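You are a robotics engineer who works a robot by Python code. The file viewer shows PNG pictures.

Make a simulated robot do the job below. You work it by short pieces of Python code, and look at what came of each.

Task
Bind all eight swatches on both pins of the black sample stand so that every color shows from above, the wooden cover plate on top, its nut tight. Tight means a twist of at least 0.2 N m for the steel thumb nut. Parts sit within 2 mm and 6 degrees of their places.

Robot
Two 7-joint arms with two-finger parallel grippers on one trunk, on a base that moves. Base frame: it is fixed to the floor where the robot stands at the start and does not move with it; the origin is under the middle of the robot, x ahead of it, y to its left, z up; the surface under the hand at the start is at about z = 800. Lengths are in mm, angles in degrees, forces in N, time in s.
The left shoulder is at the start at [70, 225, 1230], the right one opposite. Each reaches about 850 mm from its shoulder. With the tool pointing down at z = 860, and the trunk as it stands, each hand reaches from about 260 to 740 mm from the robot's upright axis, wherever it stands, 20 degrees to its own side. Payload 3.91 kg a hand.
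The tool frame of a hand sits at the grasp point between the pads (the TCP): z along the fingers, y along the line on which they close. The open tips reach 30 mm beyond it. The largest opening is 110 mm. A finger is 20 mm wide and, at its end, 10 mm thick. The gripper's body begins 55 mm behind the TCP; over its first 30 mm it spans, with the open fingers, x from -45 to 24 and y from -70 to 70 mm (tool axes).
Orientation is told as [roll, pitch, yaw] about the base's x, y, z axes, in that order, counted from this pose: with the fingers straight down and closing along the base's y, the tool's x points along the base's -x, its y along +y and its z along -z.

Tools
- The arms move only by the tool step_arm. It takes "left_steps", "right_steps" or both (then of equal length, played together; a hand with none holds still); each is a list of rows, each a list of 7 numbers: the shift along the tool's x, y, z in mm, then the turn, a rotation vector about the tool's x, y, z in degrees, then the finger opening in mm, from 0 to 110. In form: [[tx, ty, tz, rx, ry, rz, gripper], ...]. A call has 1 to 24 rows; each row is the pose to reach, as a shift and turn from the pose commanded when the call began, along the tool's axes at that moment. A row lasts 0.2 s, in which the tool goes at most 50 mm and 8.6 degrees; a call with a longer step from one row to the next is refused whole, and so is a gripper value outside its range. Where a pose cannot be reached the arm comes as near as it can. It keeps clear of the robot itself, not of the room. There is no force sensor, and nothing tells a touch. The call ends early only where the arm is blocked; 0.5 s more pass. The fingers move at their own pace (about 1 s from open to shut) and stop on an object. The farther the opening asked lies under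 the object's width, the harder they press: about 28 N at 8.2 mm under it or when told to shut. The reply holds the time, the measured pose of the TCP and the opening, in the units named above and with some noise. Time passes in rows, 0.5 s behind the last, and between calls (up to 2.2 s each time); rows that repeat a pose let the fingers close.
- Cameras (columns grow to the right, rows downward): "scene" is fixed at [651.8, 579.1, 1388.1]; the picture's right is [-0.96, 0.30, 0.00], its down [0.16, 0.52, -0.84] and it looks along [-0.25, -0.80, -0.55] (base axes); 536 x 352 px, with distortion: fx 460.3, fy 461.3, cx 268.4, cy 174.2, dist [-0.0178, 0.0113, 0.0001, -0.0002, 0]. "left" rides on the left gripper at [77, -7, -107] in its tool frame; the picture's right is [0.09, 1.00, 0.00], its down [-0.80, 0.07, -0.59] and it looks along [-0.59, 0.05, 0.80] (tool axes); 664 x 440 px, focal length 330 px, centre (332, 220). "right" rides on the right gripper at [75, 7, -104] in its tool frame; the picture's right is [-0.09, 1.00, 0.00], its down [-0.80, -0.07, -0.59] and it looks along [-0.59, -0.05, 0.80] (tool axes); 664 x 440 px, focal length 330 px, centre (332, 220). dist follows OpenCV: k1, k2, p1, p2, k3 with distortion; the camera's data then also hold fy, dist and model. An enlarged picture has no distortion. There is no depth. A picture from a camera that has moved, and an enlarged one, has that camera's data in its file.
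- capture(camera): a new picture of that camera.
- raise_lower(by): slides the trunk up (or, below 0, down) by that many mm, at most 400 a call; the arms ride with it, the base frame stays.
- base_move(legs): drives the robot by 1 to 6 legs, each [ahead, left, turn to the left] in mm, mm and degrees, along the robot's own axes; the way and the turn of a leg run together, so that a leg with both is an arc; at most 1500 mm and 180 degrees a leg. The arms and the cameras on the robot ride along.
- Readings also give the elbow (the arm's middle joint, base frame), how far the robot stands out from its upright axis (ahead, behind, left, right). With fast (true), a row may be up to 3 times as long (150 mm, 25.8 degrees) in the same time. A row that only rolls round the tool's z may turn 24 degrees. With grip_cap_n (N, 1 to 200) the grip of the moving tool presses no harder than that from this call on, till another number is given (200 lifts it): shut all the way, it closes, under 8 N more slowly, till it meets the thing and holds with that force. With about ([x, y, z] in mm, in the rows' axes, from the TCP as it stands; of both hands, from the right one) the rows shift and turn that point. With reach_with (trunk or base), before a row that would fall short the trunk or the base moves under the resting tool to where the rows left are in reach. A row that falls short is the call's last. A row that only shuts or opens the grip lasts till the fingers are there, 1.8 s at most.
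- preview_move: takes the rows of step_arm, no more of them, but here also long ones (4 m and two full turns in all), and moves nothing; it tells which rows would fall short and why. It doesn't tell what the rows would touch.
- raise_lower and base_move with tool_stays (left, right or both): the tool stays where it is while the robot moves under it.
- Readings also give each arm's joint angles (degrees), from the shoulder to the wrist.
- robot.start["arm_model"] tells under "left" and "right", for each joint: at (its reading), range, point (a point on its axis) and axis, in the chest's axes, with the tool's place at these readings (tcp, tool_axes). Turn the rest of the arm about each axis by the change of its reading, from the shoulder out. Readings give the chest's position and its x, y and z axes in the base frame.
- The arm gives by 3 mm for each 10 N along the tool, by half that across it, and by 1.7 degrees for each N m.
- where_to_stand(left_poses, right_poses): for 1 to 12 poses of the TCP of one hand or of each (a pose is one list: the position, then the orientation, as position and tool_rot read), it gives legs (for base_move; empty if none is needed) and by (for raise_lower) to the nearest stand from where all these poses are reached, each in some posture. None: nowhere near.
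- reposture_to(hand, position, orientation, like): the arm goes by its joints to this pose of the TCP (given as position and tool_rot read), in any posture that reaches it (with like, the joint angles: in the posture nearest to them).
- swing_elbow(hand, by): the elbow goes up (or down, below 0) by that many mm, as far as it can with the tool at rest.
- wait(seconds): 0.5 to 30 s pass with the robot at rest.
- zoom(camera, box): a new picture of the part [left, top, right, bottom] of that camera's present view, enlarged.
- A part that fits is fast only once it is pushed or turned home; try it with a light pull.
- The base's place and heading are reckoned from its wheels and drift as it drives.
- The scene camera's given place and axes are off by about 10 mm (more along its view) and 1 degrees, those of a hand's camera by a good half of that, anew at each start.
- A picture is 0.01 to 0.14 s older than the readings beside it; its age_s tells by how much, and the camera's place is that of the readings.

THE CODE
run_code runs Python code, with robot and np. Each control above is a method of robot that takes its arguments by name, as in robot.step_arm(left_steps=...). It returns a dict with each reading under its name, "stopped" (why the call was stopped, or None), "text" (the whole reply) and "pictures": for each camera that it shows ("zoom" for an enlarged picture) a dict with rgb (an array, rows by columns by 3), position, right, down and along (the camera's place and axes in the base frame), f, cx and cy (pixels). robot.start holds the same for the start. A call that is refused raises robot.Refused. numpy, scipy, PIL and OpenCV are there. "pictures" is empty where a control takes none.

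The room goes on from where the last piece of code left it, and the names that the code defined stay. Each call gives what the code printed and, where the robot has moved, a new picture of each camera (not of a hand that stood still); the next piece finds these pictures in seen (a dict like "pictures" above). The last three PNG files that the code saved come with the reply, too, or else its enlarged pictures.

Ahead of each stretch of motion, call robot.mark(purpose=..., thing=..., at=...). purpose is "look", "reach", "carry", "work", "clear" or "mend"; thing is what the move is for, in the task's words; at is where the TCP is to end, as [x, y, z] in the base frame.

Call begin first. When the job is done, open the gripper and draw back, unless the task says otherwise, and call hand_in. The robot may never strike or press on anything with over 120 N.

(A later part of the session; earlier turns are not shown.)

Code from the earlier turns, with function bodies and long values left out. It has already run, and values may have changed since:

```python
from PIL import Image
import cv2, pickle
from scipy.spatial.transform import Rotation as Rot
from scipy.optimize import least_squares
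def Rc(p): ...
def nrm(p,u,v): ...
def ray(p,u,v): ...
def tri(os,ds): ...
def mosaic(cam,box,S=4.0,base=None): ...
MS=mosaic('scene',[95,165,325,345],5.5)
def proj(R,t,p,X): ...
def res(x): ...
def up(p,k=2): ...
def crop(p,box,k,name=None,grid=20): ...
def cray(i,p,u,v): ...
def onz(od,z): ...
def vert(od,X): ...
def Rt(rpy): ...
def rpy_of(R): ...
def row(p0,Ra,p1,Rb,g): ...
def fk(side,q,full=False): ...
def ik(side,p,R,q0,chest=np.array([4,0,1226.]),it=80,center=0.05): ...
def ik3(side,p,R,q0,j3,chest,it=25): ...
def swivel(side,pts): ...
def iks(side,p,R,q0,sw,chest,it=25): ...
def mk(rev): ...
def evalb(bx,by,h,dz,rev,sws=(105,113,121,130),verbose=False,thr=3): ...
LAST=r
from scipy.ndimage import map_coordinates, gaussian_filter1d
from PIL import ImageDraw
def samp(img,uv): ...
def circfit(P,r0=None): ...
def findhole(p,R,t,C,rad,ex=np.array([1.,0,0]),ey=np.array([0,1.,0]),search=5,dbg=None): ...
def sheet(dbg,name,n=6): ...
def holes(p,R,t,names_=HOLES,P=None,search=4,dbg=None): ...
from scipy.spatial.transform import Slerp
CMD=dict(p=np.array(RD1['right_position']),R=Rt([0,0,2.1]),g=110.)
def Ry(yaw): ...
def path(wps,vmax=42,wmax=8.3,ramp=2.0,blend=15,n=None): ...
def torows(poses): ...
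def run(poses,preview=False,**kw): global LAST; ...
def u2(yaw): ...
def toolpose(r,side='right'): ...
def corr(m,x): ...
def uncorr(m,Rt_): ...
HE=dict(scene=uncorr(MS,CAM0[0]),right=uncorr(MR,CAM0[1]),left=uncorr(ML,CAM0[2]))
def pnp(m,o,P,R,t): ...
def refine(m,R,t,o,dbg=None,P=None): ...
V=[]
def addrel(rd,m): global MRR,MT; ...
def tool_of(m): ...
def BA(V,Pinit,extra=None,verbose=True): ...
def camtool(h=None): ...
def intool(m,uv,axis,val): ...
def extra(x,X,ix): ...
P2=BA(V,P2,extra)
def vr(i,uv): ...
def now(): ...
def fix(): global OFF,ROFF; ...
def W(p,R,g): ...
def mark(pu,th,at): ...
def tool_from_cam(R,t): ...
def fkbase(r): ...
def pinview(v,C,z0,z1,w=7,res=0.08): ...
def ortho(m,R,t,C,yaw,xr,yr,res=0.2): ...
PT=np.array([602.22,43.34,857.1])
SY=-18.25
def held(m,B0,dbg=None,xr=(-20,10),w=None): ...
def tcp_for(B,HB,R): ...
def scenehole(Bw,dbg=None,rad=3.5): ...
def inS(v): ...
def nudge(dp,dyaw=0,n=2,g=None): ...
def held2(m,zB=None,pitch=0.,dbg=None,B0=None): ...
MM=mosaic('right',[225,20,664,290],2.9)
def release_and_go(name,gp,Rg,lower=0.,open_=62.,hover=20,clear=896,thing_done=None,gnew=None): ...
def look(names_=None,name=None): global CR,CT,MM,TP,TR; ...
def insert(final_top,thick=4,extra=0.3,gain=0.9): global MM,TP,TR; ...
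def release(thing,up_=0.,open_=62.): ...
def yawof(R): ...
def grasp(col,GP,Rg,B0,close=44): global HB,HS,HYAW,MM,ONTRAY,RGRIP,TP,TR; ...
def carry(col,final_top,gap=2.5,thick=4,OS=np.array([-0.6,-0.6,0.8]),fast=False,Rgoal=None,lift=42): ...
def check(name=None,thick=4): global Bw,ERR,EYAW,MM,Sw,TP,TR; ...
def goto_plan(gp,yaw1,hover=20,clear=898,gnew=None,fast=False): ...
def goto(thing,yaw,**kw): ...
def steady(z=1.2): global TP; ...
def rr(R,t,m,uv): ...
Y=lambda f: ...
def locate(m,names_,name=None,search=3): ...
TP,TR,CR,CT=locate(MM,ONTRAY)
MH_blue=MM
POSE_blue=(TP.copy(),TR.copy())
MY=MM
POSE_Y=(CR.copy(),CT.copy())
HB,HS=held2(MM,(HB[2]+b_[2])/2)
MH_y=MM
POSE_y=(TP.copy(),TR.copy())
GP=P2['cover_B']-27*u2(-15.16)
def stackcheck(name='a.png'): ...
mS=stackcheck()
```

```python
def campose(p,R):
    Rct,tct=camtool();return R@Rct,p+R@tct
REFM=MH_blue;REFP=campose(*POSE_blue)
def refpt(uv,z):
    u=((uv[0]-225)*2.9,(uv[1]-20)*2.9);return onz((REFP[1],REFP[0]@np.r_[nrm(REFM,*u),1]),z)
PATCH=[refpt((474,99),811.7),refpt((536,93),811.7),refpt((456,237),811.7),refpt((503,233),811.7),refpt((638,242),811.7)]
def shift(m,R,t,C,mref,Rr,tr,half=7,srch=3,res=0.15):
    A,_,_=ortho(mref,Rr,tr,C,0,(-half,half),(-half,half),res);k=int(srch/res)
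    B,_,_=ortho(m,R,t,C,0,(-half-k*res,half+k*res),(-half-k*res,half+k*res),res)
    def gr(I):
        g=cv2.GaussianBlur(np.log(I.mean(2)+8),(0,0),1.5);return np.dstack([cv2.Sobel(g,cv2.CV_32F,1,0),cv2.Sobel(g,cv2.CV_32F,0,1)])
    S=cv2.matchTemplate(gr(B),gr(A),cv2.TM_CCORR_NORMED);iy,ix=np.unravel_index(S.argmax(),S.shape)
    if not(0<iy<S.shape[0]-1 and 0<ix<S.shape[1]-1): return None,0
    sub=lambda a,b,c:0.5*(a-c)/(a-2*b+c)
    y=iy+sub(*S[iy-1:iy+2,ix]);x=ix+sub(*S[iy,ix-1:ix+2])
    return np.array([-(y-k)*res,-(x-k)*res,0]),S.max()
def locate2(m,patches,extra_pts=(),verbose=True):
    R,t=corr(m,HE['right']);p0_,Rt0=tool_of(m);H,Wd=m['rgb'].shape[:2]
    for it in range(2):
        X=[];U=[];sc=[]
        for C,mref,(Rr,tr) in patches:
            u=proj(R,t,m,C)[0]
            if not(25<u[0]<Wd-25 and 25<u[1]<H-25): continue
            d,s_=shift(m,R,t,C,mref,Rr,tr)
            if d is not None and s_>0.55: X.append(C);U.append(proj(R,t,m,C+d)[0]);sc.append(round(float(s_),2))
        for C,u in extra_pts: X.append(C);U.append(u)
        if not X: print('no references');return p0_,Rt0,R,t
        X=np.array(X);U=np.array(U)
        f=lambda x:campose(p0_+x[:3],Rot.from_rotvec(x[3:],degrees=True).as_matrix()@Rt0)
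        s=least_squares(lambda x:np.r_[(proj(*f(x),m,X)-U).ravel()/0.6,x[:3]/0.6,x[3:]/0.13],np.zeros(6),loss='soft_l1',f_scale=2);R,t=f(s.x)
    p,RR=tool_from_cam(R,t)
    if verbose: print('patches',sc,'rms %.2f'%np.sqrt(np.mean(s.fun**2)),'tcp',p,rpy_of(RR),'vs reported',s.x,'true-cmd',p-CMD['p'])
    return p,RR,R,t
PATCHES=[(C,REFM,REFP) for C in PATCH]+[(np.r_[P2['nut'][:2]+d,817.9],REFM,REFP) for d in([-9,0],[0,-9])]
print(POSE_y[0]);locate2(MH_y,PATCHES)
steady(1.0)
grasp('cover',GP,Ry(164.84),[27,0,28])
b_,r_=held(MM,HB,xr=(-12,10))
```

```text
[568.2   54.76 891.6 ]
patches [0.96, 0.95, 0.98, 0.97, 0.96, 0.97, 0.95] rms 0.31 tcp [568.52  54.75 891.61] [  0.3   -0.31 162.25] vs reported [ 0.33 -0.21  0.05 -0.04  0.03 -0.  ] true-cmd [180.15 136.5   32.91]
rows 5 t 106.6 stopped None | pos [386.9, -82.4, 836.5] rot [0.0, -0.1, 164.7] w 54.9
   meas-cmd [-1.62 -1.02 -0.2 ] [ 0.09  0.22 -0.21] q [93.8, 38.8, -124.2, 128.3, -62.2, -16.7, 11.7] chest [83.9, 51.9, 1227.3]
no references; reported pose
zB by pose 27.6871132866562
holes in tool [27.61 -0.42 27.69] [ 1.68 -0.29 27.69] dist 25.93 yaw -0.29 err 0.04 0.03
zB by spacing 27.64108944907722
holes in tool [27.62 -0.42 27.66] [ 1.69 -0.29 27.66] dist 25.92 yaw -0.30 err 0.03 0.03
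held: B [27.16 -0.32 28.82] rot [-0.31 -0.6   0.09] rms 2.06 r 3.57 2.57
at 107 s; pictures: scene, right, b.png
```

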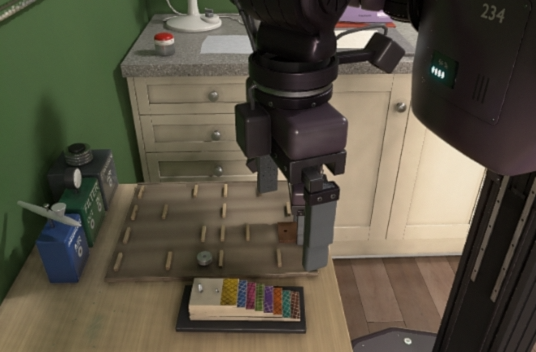

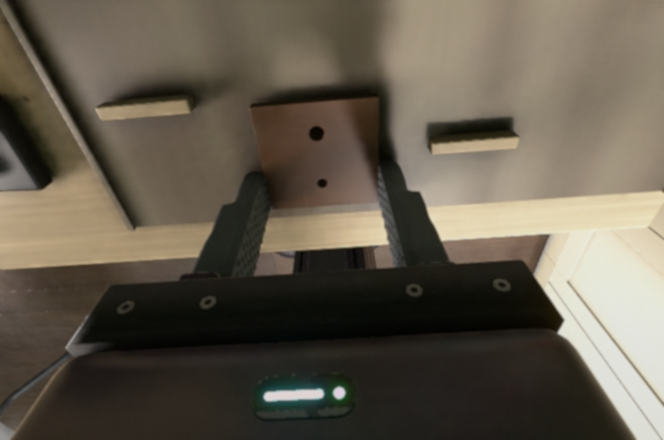

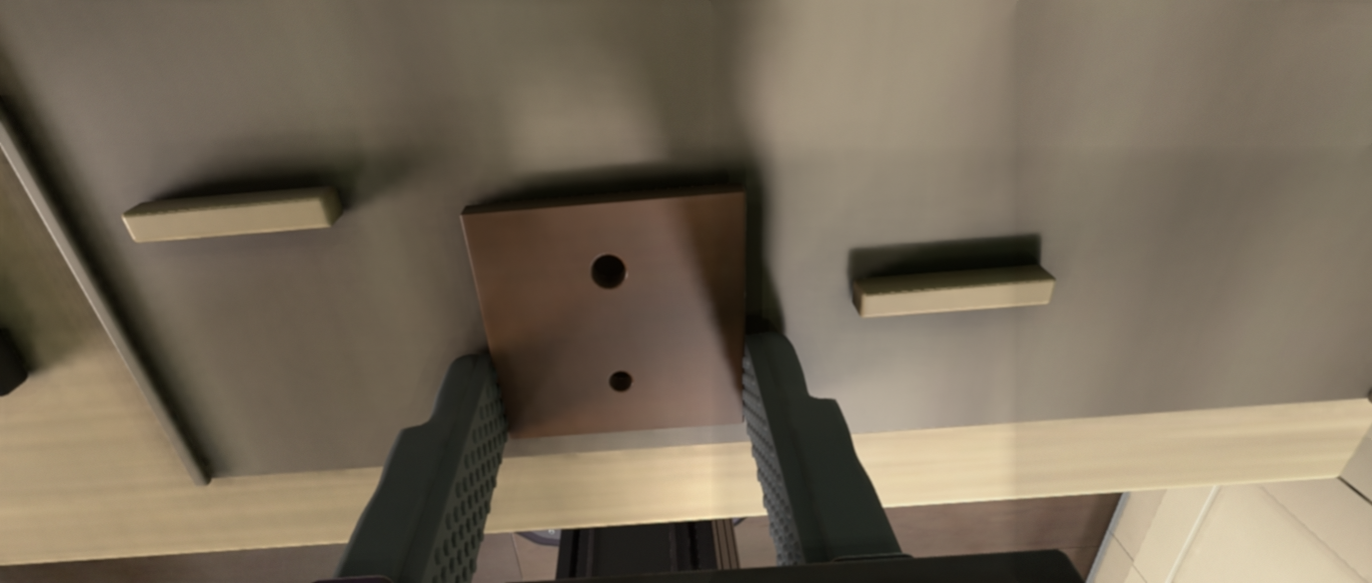

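```python
locate=lambda m,names_,name=None,search=3: locate2(m,PATCHES)
if carry('wooden cover plate',845.8,gap=2.0,thick=6,OS=np.array([-0.6,-0.6,0.8]),lift=52): check(thick=6)
```

```text
13 rows: every row is in reach
rows 13 t 110.3 stopped None | pos [575.7, 51.6, 893.8] rot [0.3, -0.2, 161.3] w 54.9
   meas-cmd [-0.8  -0.73  1.84] [-0.22  0.29 -0.15] q [97.0, 9.6, -113.9, 82.5, -68.4, 9.7, 4.1] chest [85.6, 52.9, 1231.1]
patches [0.88, 0.95, 0.82, 0.98, 0.94, 0.95, 0.93] rms 0.69 tcp [576.45  51.62 893.83] [  0.3   -0.19 161.28] vs reported [ 0.32  0.68  0.29 -0.03  0.08 -0.11] true-cmd [-0.05 -0.71  1.87]
holes in tool [27.58 -0.41 27.66] [ 1.8  -0.32 27.66] dist 25.78 yaw -0.20 err 0.03 0.06
slip [-0.04  0.01  0.  ] [ 0.11 -0.04  0.  ]
scene hole - estimate [-0.16 -0.6   0.  ] r 3.52 err 0.09
hole-pin (along,left,up): hand [ 0.42 -0.17  8.97] both [ 0.47 -0.26  9.41] miss [0.14 0.14] yaw err -0.28 gap 3.3
at 110 s; pictures: scene, right, a.png
```

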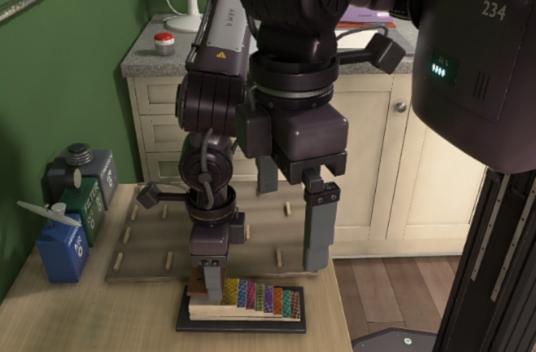

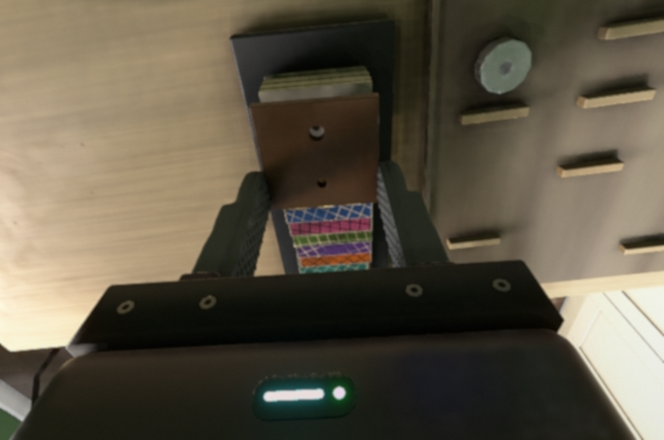

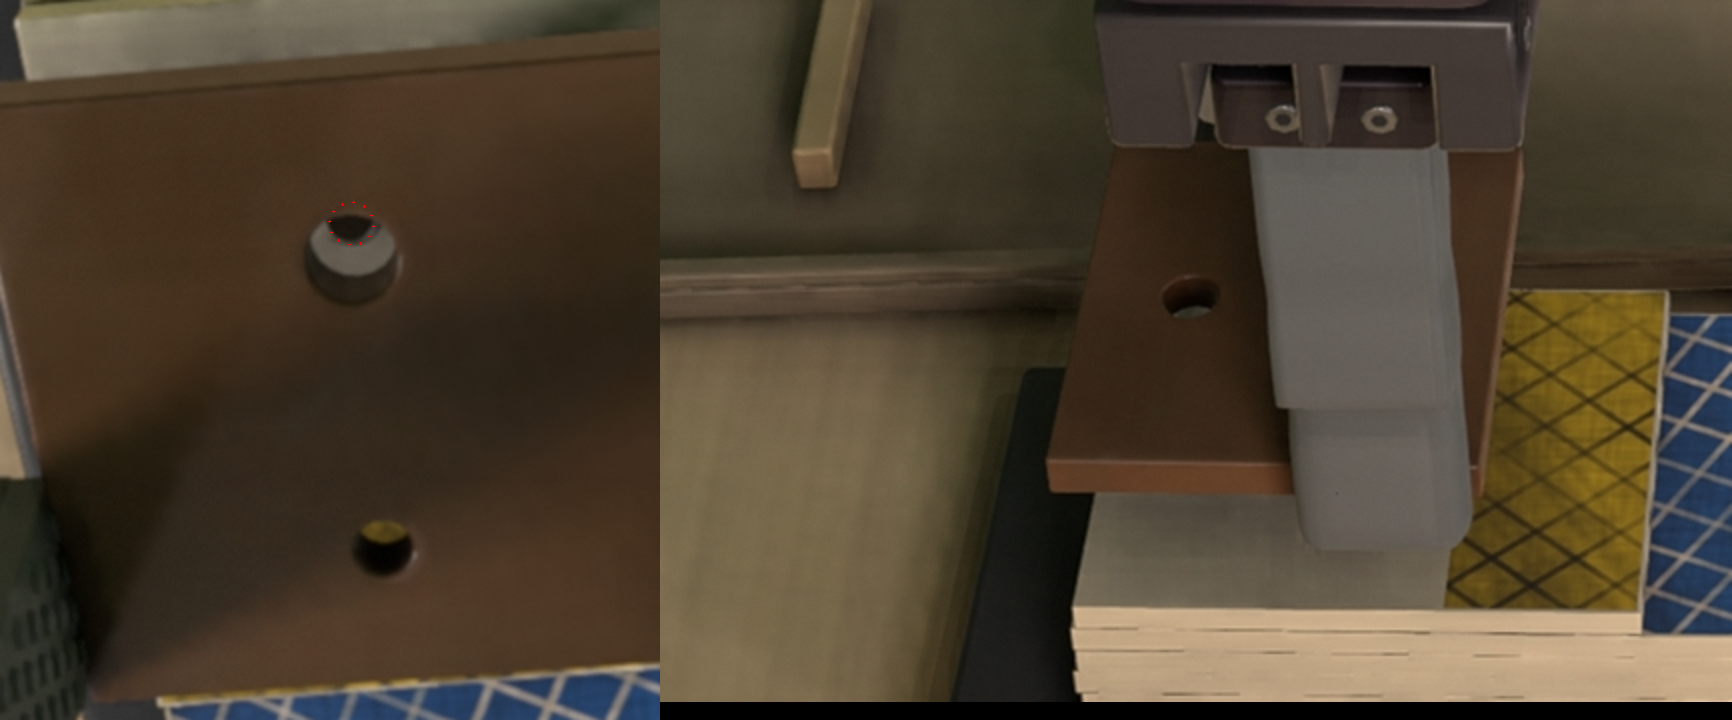

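```python
MH_c=MM;POSE_c=(TP.copy(),TR.copy())
insert(845.8,thick=6,extra=0.8,gain=0.7)
zn=robot.zoom(camera='right',box=[470,20,620,120])['pictures']['zoom'];up(zn).save('b.png');POSE_zn=campose(TP,TR)
```

```text
rows 8 t 112.0 stopped None | pos [575.1, 53.0, 871.7] rot [0.2, -0.1, 161.3] w 54.9
   meas-cmd [-1.12  0.52  1.11] [-0.16  0.16 -0.37] q [94.7, 8.9, -115.0, 81.1, -66.8, 8.2, 3.6] chest [85.6, 53.0, 1231.1]
patches [0.77, 0.94, 0.63, 0.91, 0.94, 0.92] rms 0.84 tcp [575.76  51.81 873.62] [  0.26  -0.23 161.28] vs reported [ 0.89 -0.71  0.59  0.03  0.1  -0.03] true-cmd [-0.46 -0.67  3.03]
top of held plate above its place: 0.0
at 112 s; pictures: scene, right, a.png, b.png
```

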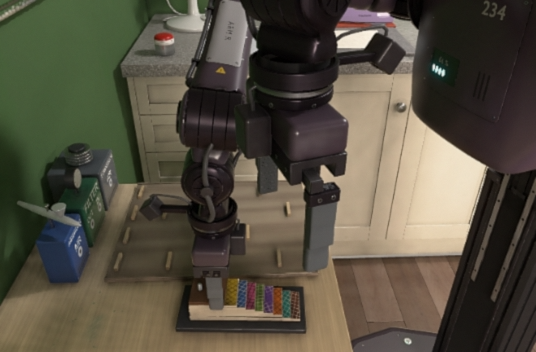

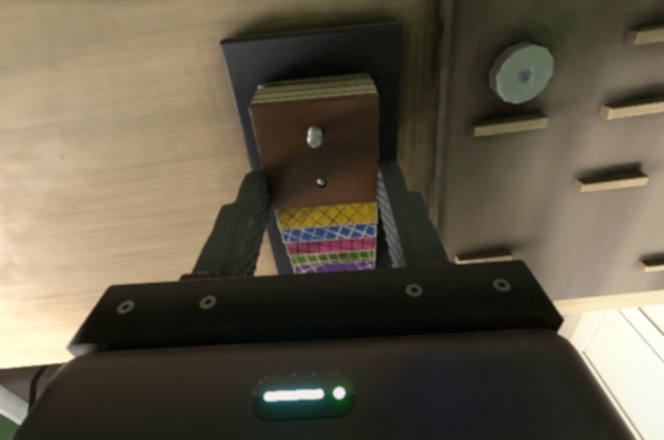

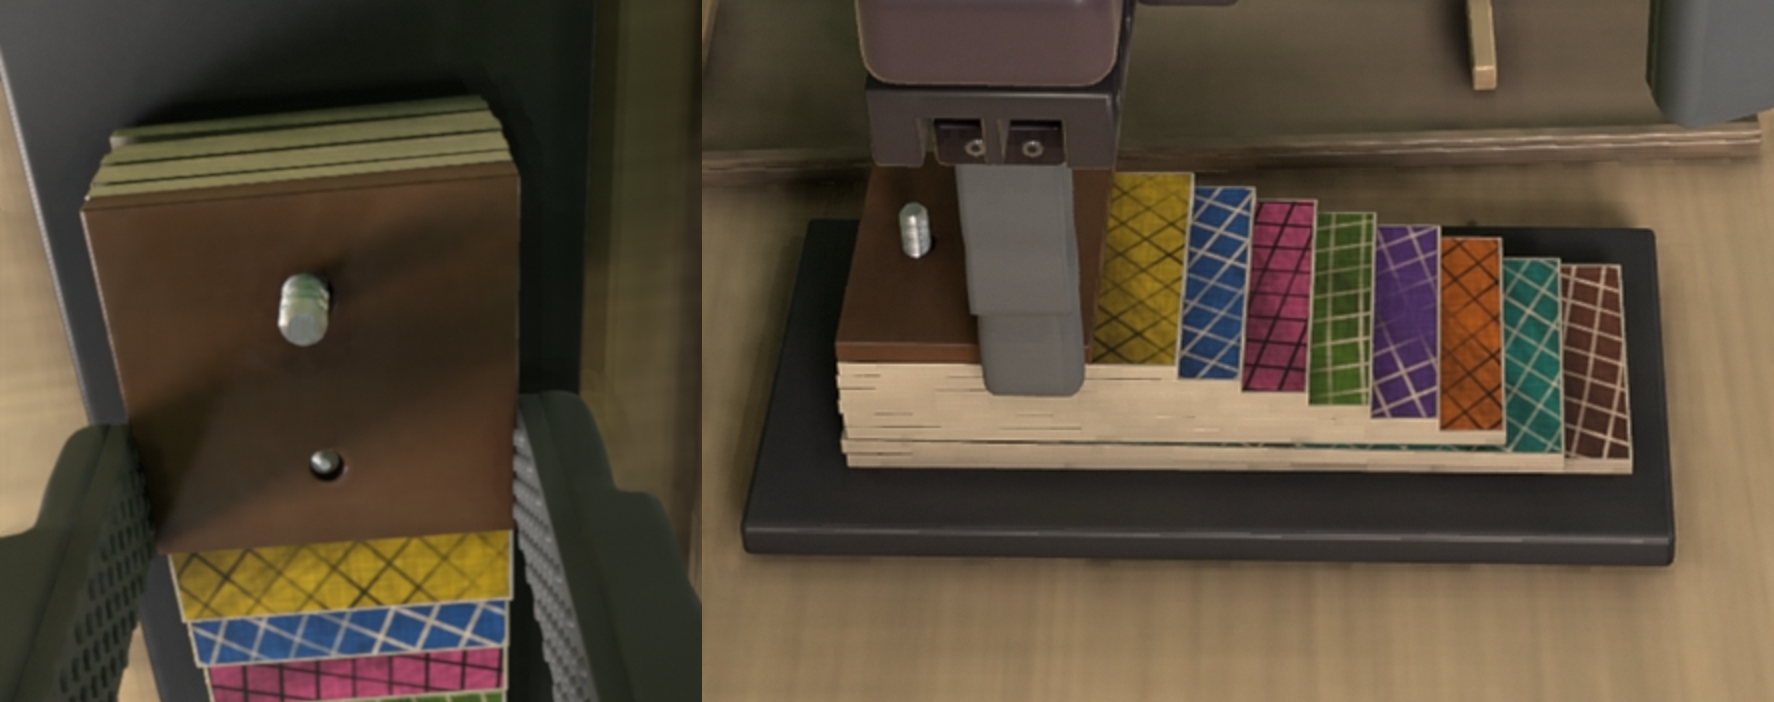

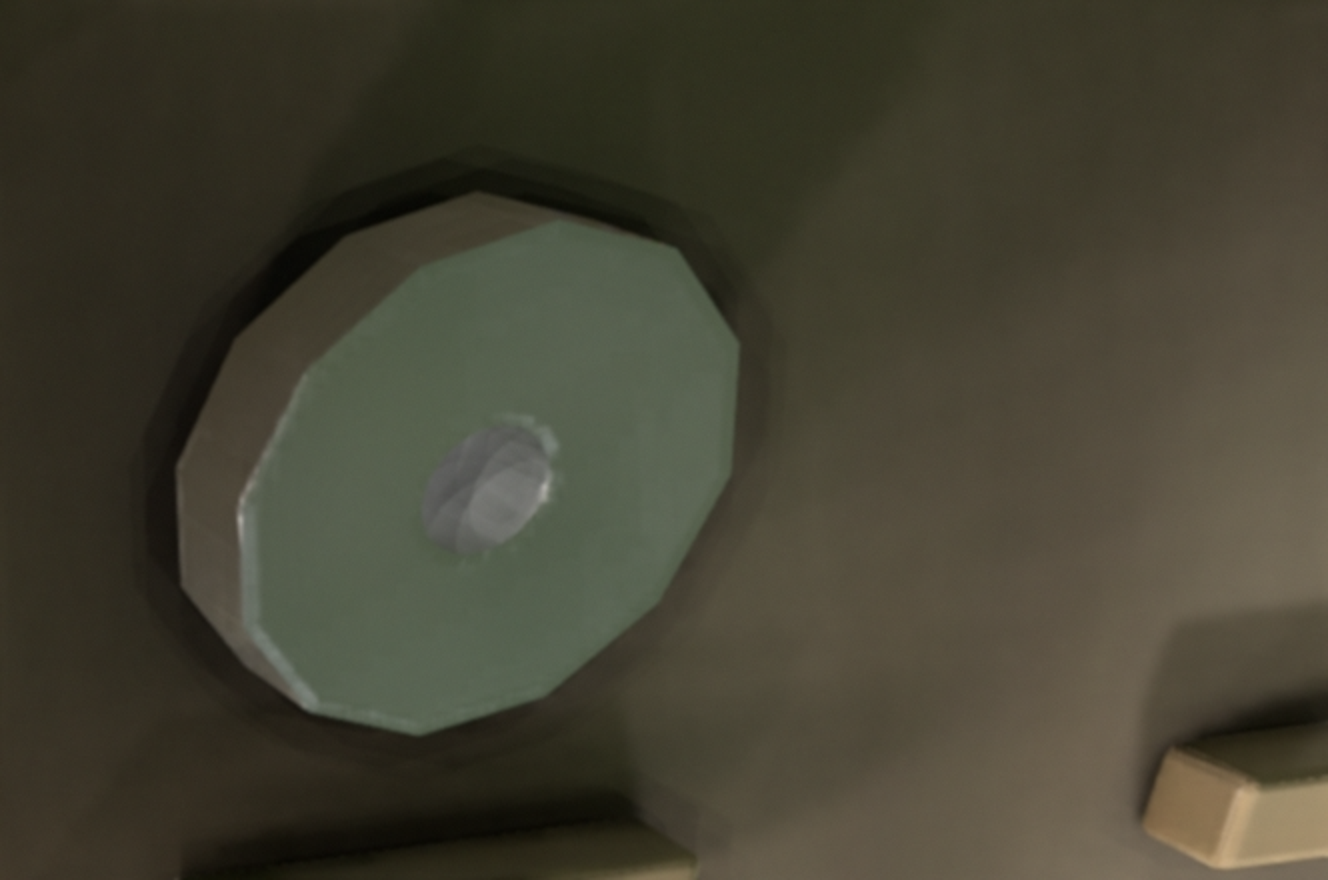

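```python
topv=[(561,220),(678,248),(740,345),(732,473),(661,601),(545,696),(419,736),(308,710),(244,630),(240,507),(303,378),(421,265)]
botv={0:(479,191),11:(346,236),10:(235,339),9:(177,468),8:(181,584)}
Rz_,tz_=POSE_zn
Q=np.array([onz(rr(Rz_,tz_,zn,uv),817.9) for uv in topv]);c=Q.mean(0);d=Q-c
print('centre',c,'radii',np.hypot(d[:,0],d[:,1]),'angles',np.degrees(np.arctan2(d[:,1],d[:,0]))%30)
print('head bottom',[vert(rr(Rz_,tz_,zn,uv),Q[i])[2].round(1) for i,uv in botv.items()])
ms=robot.zoom(camera='scene',box=[160,230,249.3,288.6])['pictures']['zoom']
crop(MS,(545,460,660,565),8,'a.png',grid=10)
I,xs,ys=ortho(MY,*POSE_Y,np.array([*P2['nut'][:2],817.9]),0,(-22,22),(-22,22),0.08)
I2,xs,ys=ortho(MS,*V[0]['pose'],np.array([*P2['nut'][:2],817.9]),0,(-22,22),(-22,22),0.08)
I3,xs,ys=ortho(zn,Rz_,tz_,np.array([*P2['nut'][:2],817.9]),0,(-22,22),(-22,22),0.08)
ims=[]
for J in(I,I2,I3):
    im=Image.fromarray(J.clip(0,255).astype(np.uint8));dr=ImageDraw.Draw(im)
    for q in Q-P2['nut']: x,y=(22-q[1])/0.08,(22-q[0])/0.08;dr.ellipse([x-2,y-2,x+2,y+2],fill='red')
    ims.append(im)
sheet(ims,'b.png',3)
```

```text
centre [578.15 -57.79 817.9 ] radii [13.53 13.59 13.54 13.57 13.61 13.54 13.58 13.53 13.58 13.6  13.45 13.63] angles [10.15 10.53 10.18 10.69 10.92 10.52 10.58  9.72 10.46 10.47 11.34 10.43]
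head bottom [np.float64(808.9), np.float64(809.0), np.float64(808.7), np.float64(809.0), np.float64(808.7)]
at 112 s; pictures: a.png, b.png
```

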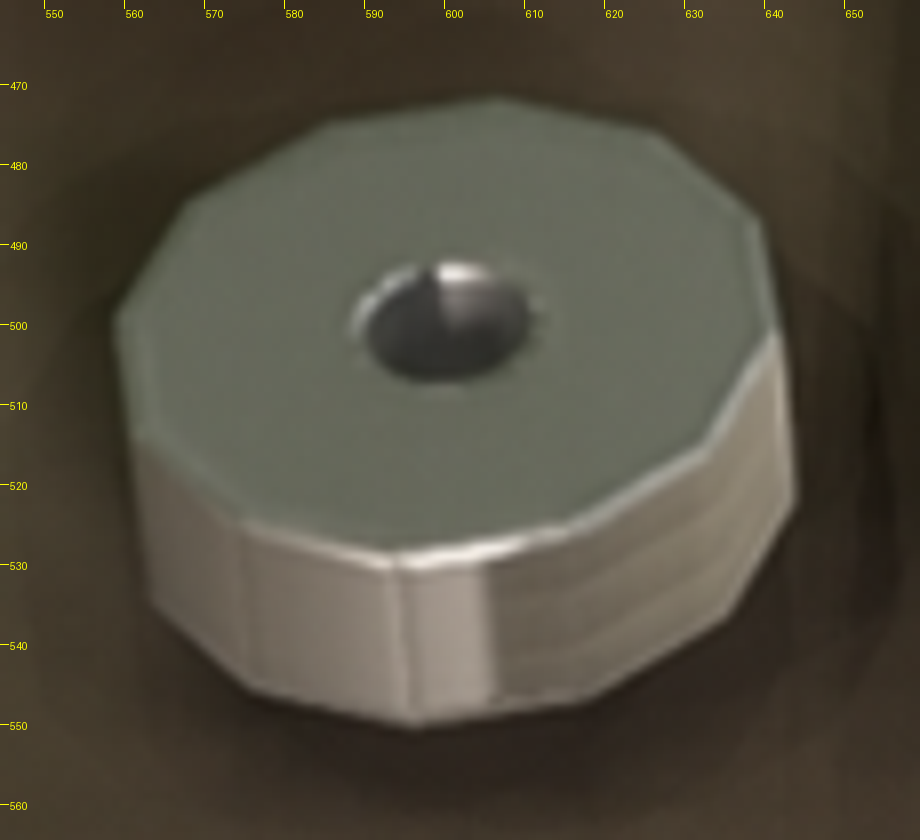

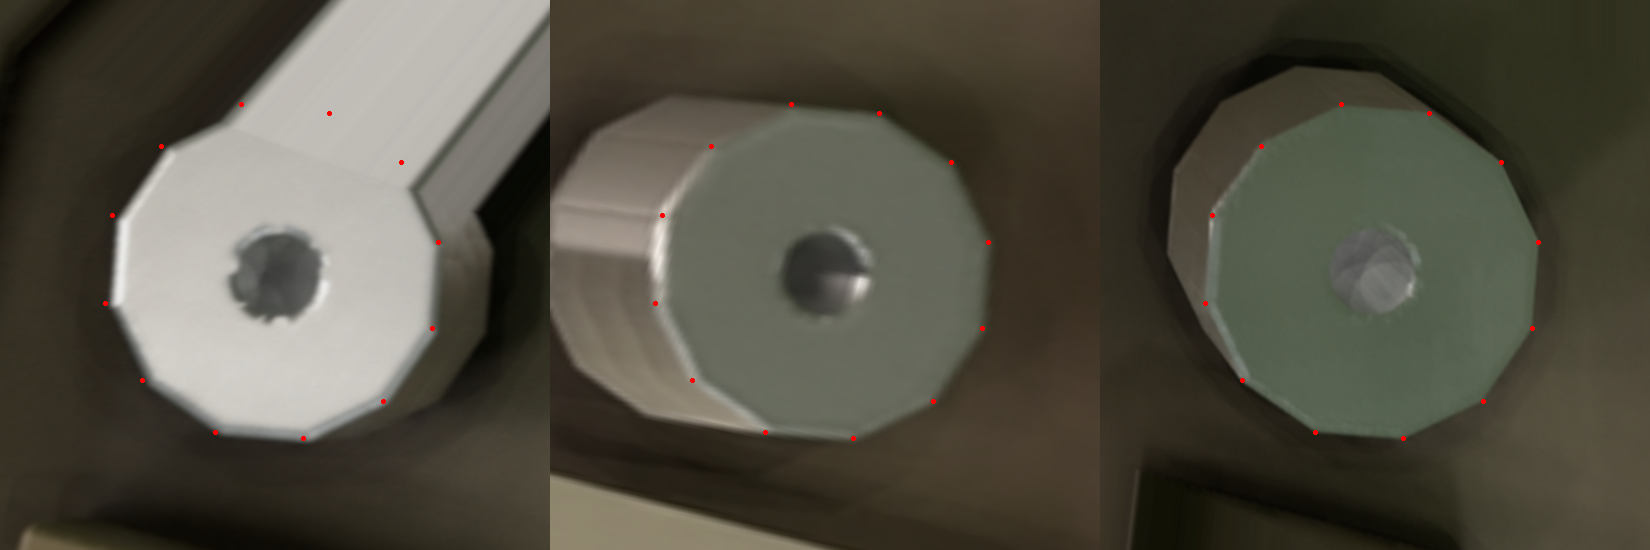

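```python
release('wooden cover plate',up_=1.0)
NUT=np.array([578.0,-57.95,817.9]);OFF=np.array([-1.1,-0.9,0.9])
GP=np.r_[NUT[:2],841.5]
p=CMD['p']+OFF;h=GP+[0,0,20];y0=yawof(CMD['R']);y1=265.5;Y=lambda f:Ry(y0+(y1-y0)*f)
ps=path([(CMD['p']+[0,0,903-p[2]],CMD['R'],62),W([*(p[:2]*0.35+h[:2]*0.65),900],Y(0.65),34),W([*(p[:2]*0.03+h[:2]*0.97),h[2]+10],Y(0.97),34),W(h,Y(1),34)],vmax=36,wmax=8.2,ramp=2.2,blend=7)
print(np.array([[*a[0],yawof(a[1]),a[2]] for a in ps]))
if run(ps,preview=True):
    mark('reach','steel thumb nut',GP);run(ps)
    MM=mosaic('right',[40,10,664,275],2.2);Image.fromarray(MM['rgb']).save('a.png')
up(robot.zoom(camera='scene',box=[160,230,320,345])['pictures']['zoom']).save('b.png')
```

```text
rows 2 t 113.0 stopped None | pos [574.7, 50.9, 871.7] rot [0.2, -0.2, 161.8] w 61.5
   meas-cmd [-1.52 -1.58  0.11] [-0.13  0.25  0.13] q [94.7, 9.0, -115.1, 81.2, -66.7, 8.2, 3.1] chest [85.6, 52.8, 1231.0]
[[ 576.22   52.48  879.59  161.67   62.  ]
 [ 576.24   51.62  899.99  162.01   61.86]
 [ 576.45   43.7   901.73  169.99   58.55]
 [ 576.67   35.28  901.38  177.97   55.24]
 [ 576.9    26.74  901.02 -173.93   51.88]
 [ 577.12   18.33  900.66 -165.95   48.57]
 [ 577.34    9.91  900.31 -157.97   45.26]
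 [ 577.57    1.37  899.95 -149.88   41.9 ]
 [ 577.79   -7.05  899.59 -141.9    38.59]
 [ 578.01  -15.59  899.22 -133.8    35.23]
 [ 578.23  -24.01  894.79 -125.82   34.  ]
 [ 578.45  -32.45  887.94 -117.82   34.  ]
 [ 578.68  -41.    880.98 -109.72   34.  ]
 [ 578.9   -49.31  874.22 -101.84   34.  ]
 [ 579.05  -55.1   866.07  -96.35   34.  ]
 [ 579.1   -57.05  860.6   -94.5    34.  ]]
16 rows: every row is in reach
rows 16 t 116.8 stopped None | pos [578.3, -58.4, 861.7] rot [-0.4, -0.3, -94.8] w 33.8
   meas-cmd [-0.8  -1.35  1.1 ] [-0.27  0.42 -0.3 ] q [103.3, 22.1, -129.4, 92.6, -55.5, 10.9, -103.6] chest [84.3, 53.1, 1230.1]
at 117 s; pictures: scene, right, a.png, b.png
```

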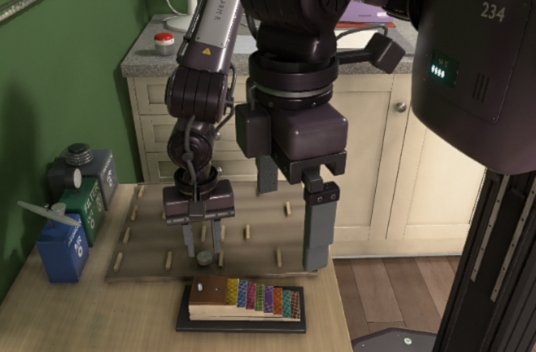

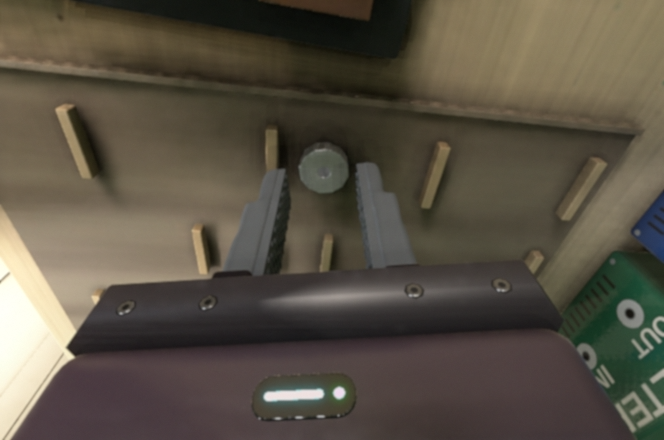

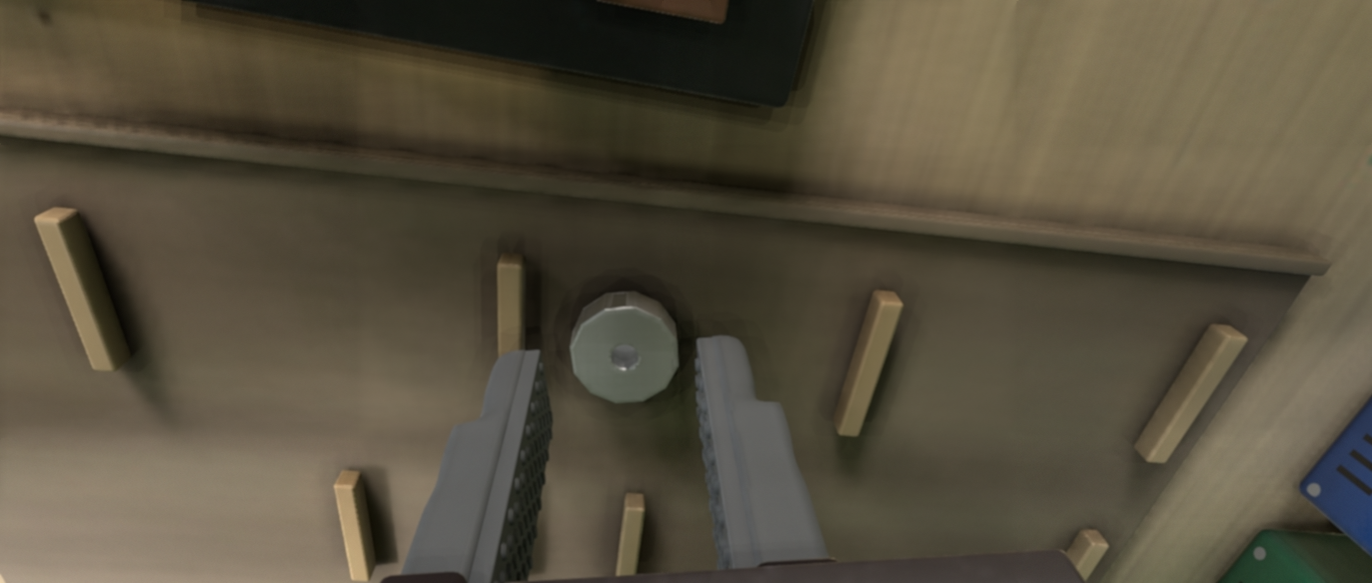

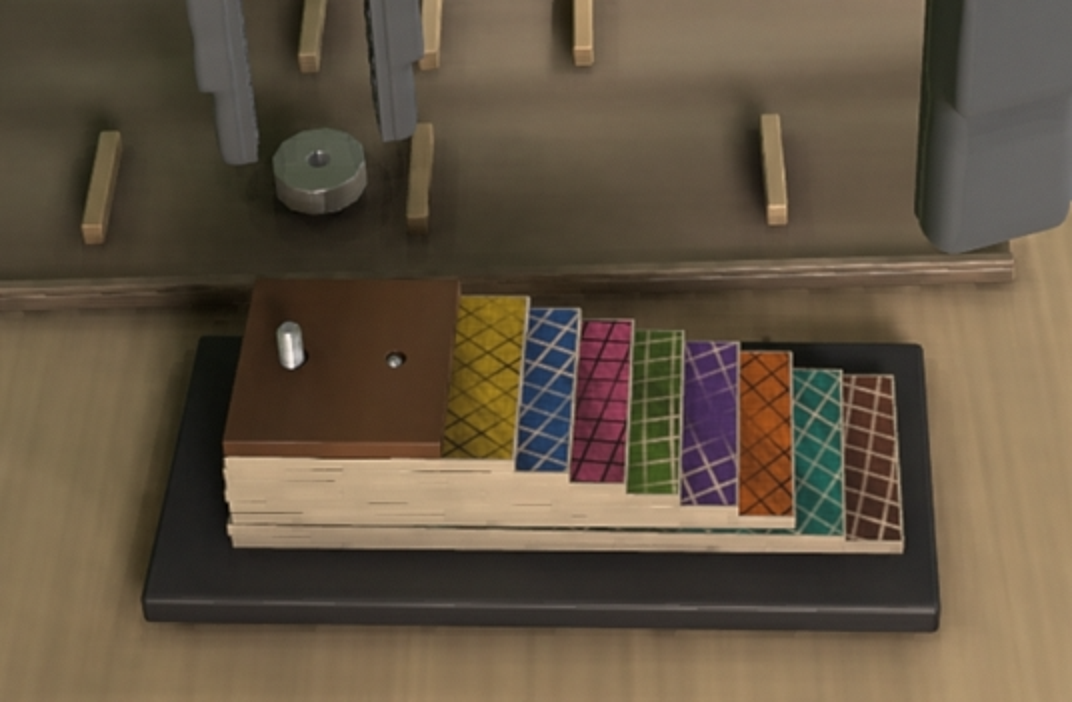

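```python
from scipy.spatial import ConvexHull
def nutverts(C,ang,up_=np.array([0,0,1.]),ex=np.array([1.,0,0]),ey=np.array([0,1.,0]),r=13.5,h=9.0):
    a=np.radians(ang+30*np.arange(12));T=C+r*(np.cos(a)[:,None]*ex+np.sin(a)[:,None]*ey)
    return np.r_[T,T-h*up_]
def fitnut(m,R,t,C0,ang0,zsig=0.5,keep=None,name=None,upv=np.array([0,0,1.]),rng=(2.0,1.0,0.6),k=4,asig=5):
    x=np.r_[C0,ang0].astype(float);sc=m['f']/np.linalg.norm(C0-t)
    for w in rng:
        U=proj(R,t,m,nutverts(x[:3],x[3],upv));hv=ConvexHull(U).vertices;E=[]
        for i,j in zip(hv,np.roll(hv,-1)):
            d=U[j]-U[i];L=np.linalg.norm(d)
            if L<2*sc: continue
            n=np.array([d[1],-d[0]])/L
            for f in np.linspace(0.15,0.85,6):
                q=U[i]+d*f
                if keep is not None and not keep(q,n,i,j): continue
                s_=np.arange(-w*sc,w*sc,0.25);pr=samp(m['rgb'],q+s_[:,None]*n)
                g=np.linalg.norm(gaussian_filter1d(pr,4,axis=0,order=1,mode='nearest'),axis=1)*np.exp(-(s_/(1.5*w*sc))**2);E.append((i,j,*(q+s_[g.argmax()]*n)))
        E=np.array(E);I_=E[:,0].astype(int);J_=E[:,1].astype(int)
        def res(x):
            U=proj(R,t,m,nutverts(x[:3],x[3],upv));d=U[J_]-U[I_];n=np.c_[d[:,1],-d[:,0]]/np.linalg.norm(d,axis=1)[:,None]
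            return np.r_[((E[:,2:]-U[I_])*n).sum(1)/sc/0.12,(x[2]-C0[2])/zsig,(x[3]-ang0)/asig]
        s=least_squares(res,x,loss='cauchy');x=s.x
    if name:
        U=proj(R,t,m,nutverts(x[:3],x[3],upv));c=U.mean(0);hw=int(26*sc);b=(int(c[0]-hw),int(c[1]-hw),int(c[0]+hw),int(c[1]+hw));k=max(1,int(350/hw))
        im=crop(m,b,k,grid=0);dr=ImageDraw.Draw(im)
        for u in U: X,Y=(u-b[:2]+0.5)*k;dr.ellipse([X-2,Y-2,X+2,Y+2],fill='red')
        for u in E[:,2:]: X,Y=(u-b[:2]+0.5)*k;dr.point((X,Y),fill='yellow')
        im.save(name)
    print('nut',x,'med res %.2f'%np.median(np.abs(s.fun)*0.12));return x
mz=robot.zoom(camera='right',box=[255,120,395,213])['pictures']['zoom']
TP,TR=tool_of(mz);CR,CT=corr(mz,HE['right'])
x=fitnut(mz,CR,CT,NUT,10.5,zsig=0.05,name='a.png')
TP=TP-np.r_[x[:2]-NUT[:2],0];print('tcp',TP,'true-cmd',TP-CMD['p'],rpy_of(TR))
x=fitnut(mz,CR,CT,NUT,10.5,zsig=3)
```

```text
nut [578.58 -59.06 817.64  10.55] med res 0.01
tcp [578.   -57.26 860.71] true-cmd [-1.1  -0.21  0.11] [ -0.42  -0.2  -94.81]
nut [578.57 -59.11 817.55  10.5 ] med res 0.00
at 117 s; pictures: a.png
```

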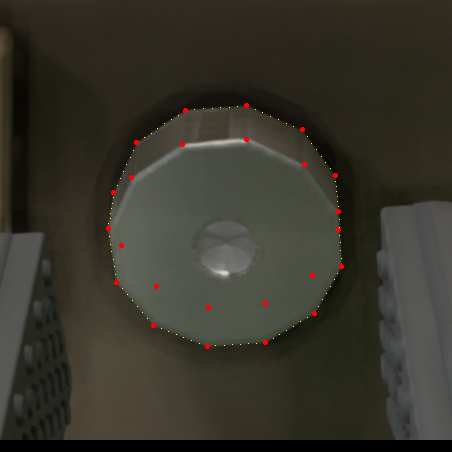

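```python
GP=np.array([578.2,-57.55,841.4]);TP[2]=CMD['p'][2]+0.7
dp=GP-TP;Rn=Slerp([0,1],Rot.from_matrix([CMD['R'],(Ry(265.5)@TR.T)@CMD['R']]))(0.5).as_matrix()
ps=[(CMD['p']+np.r_[dp[:2]*min(1,f*3),dp[2]*f],Rn,CMD['g']) for f in(0.2,0.55,0.85,1.0)]
run(ps+[ps[-1][:2]+(16.,)])
mz=robot.zoom(camera='right',box=[265,150,385,230])['pictures']['zoom'];up(mz).save('b.png')
def nut_in_hand(mz,C0,name='a.png'):
    R,t=camtool();F_=np.diag([1.,-1,-1])
    w=LAST['right_gripper_width']
    def keep(q,n,i,j): return abs(n[0])<0.75
    x=fitnut(mz,F_@R,F_@t,F_@np.array(C0,float),15,zsig=1.0,keep=keep,name=name)
    return F_@x[:3],x[3]
HN,an=nut_in_hand(mz,[-0.4,-0.15,23.5]);print(HN,an,tool_of(mz)[0],rpy_of(tool_of(mz)[1]))
```

```text
rows 5 t 118.5 stopped None | pos [575.8, -58.3, 843.2] rot [-0.4, 0.2, -94.2] w 25.2
   meas-cmd [-3.5  -0.96  2.5 ] [0.15 0.6  0.14] q [99.6, 23.2, -127.2, 91.3, -56.3, 8.4, -106.1] chest [83.8, 52.3, 1226.1]
nut [ -0.02   0.1  -26.    14.55] med res 0.01
[-0.02 -0.1  26.  ] 14.55386266547771 [575.13 -58.2  844.  ] [ -0.43   0.34 -94.29]
at 119 s; pictures: scene, right, b.png, a.png
```

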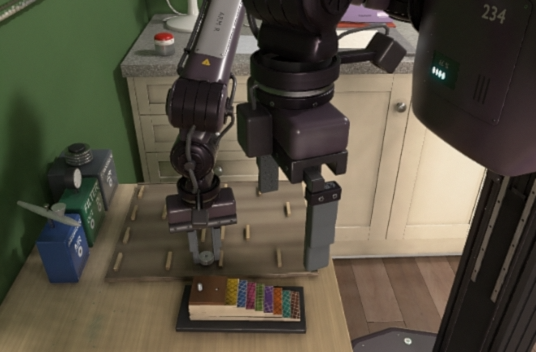

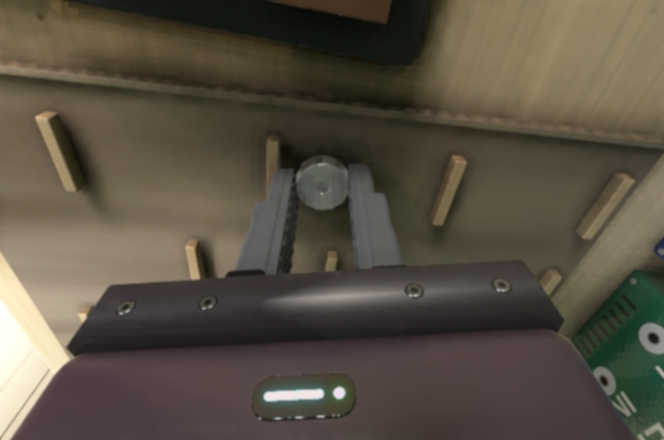

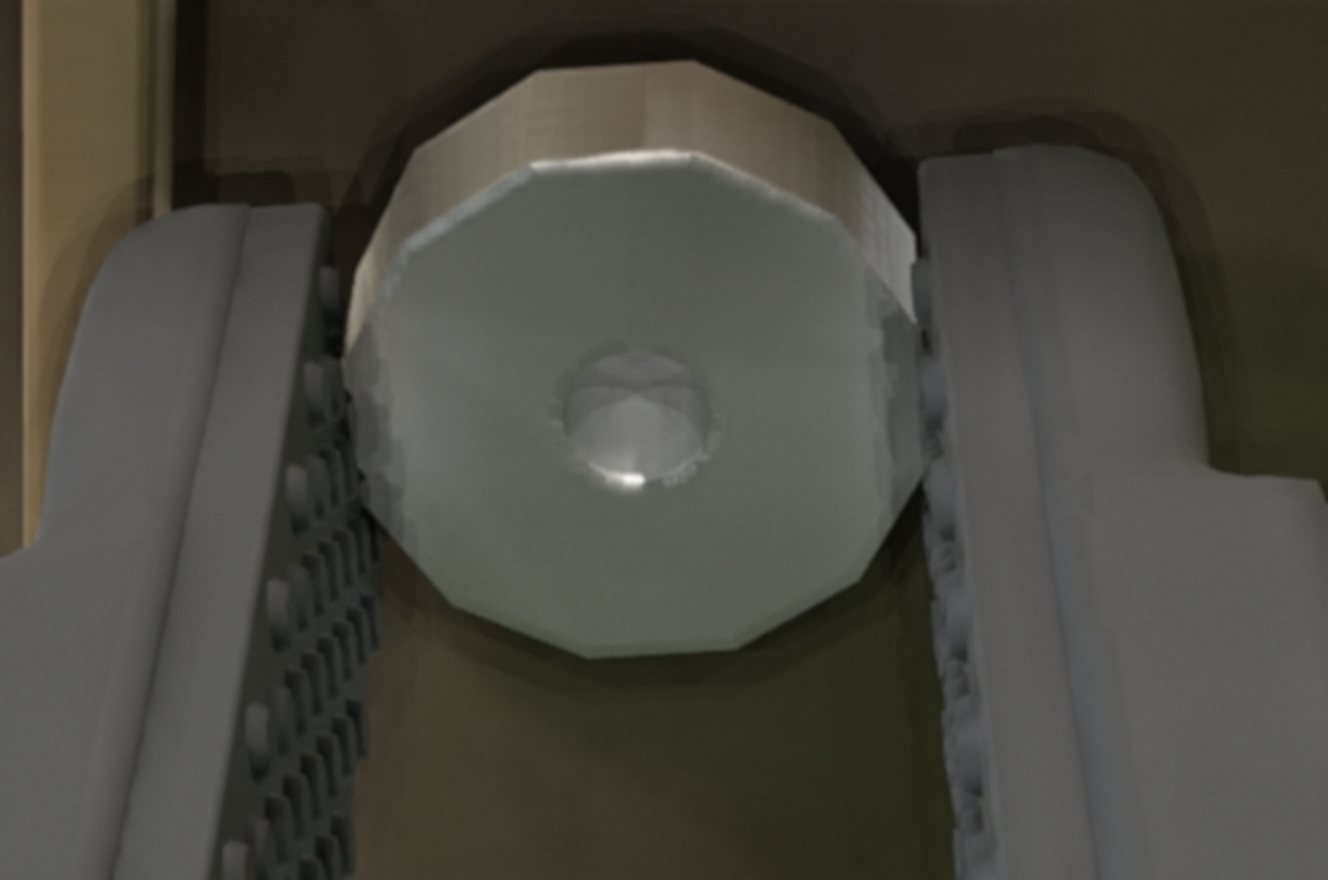

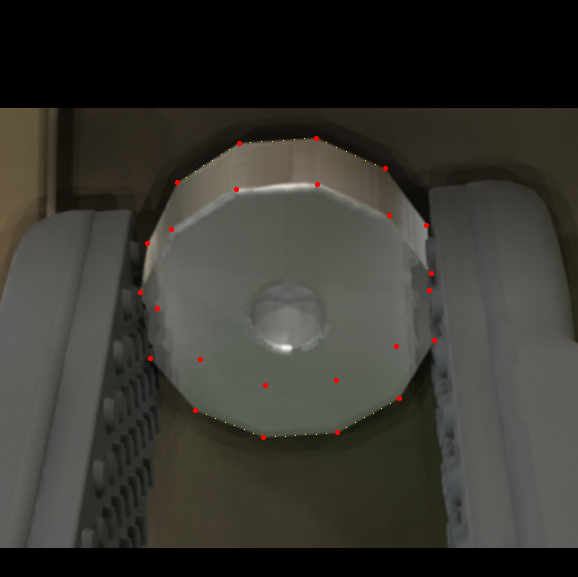

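```python
SREF=mosaic('scene',[180,262,300,330],6);SP=V[0]['pose']
def Spt(a,l,z): return np.r_[(PT+a*u2(SY)+l*u2(SY+90))[:2],z]
PS=[(Spt(a,l,z),SREF,SP) for a,z in[(-45,839.8),(-65,835.8),(-79,831.8),(-93,827.8)] for l in(-16,0,16)]
PS=[(Spt(a,l,z),SREF,SP) for a,z in[(-48.5,839.8),(-67,835.8),(-81,831.8),(-95,827.8)] for l in(-17,0,17)]
_shift=shift
def shift(m,R,t,C,mref,Rr,tr,half=5,srch=2.5,res=0.15): return _shift(m,R,t,C,mref,Rr,tr,half,srch,res)
HB=HN.copy();NH=14.1
RN=Ry(330.)
hov=tcp_for(PT+[0,0,NH+2.5],HN,RN);OS=np.array([-1.3,-0.7,0.9]);h=hov-OS;p=CMD['p'];g=CMD['g']
Rm=Slerp([0,1],Rot.from_matrix([CMD['R'],RN]));Rf=lambda f:Rm(f).as_matrix()
ps=path([(p+[0,0,50],Rf(0.15),g),([*(p[:2]*0.65+h[:2]*0.35),h[2]+13],Rf(0.5),g),(h+[0,0,13],RN,g),(h+[0,0,2],RN,g)],vmax=34,wmax=8.2,ramp=2.5,blend=6)+[(h,RN,g)]
print(np.array([[*a[0],yawof(a[1])] for a in ps]))
if run(ps,preview=True):
    mark('carry','steel thumb nut',[PT[0],PT[1],890]);run(ps)
    MM=mosaic('right',[190,0,480,275],2.9);Image.fromarray(MM['rgb']).save('b.png')
    TP,TR,CR,CT=locate2(MM,PS)
    HN2,an=nut_in_hand(MM,HN);print('nut top - pin tip',TP+TR@HN2-PT)
    ms=robot.zoom(camera='scene',box=[155,250,244.3,308.6])['pictures']['zoom'];up(ms).save('c.png')
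```

```text
[[579.3  -57.34 847.7  -92.99]
 [579.3  -57.34 867.7  -89.13]
 [580.14 -53.84 892.62 -82.51]
 [583.23 -40.92 900.45 -74.28]
 [586.28 -28.13 908.05 -66.17]
 [589.86 -13.15 911.8  -57.94]
 [593.83   3.47 911.8  -49.84]
 [597.86  20.33 911.8  -41.61]
 [601.65  36.2  911.8  -33.87]
 [603.46  43.76 906.53 -30.  ]
 [603.55  44.14 900.8  -30.  ]
 [603.55  44.14 898.8  -30.  ]]
12 rows: every row is in reach
rows 12 t 121.2 stopped None | pos [603.0, 44.3, 899.7] rot [-0.2, 0.2, -30.2] w 25.1
   meas-cmd [-0.55  0.16  0.9 ] [-0.07  0.27 -0.2 ] q [108.3, 3.7, -130.7, 81.3, -53.0, 23.7, -159.0] chest [84.2, 53.4, 1228.1]
patches [0.96, 0.97, 0.98, 0.95, 0.91, 0.94, 0.81] rms 0.56 tcp [601.59  43.44 899.74] [ -0.15   0.32 -30.18] vs reported [-0.97  0.76  0.45  0.03  0.07  0.01] true-cmd [-1.96 -0.69  0.95]
nut [  0.06   0.13 -26.1   14.59] med res 0.00
nut top - pin tip [-0.91  0.03 16.55]
at 121 s; pictures: scene, right, b.png, a.png, c.png
```

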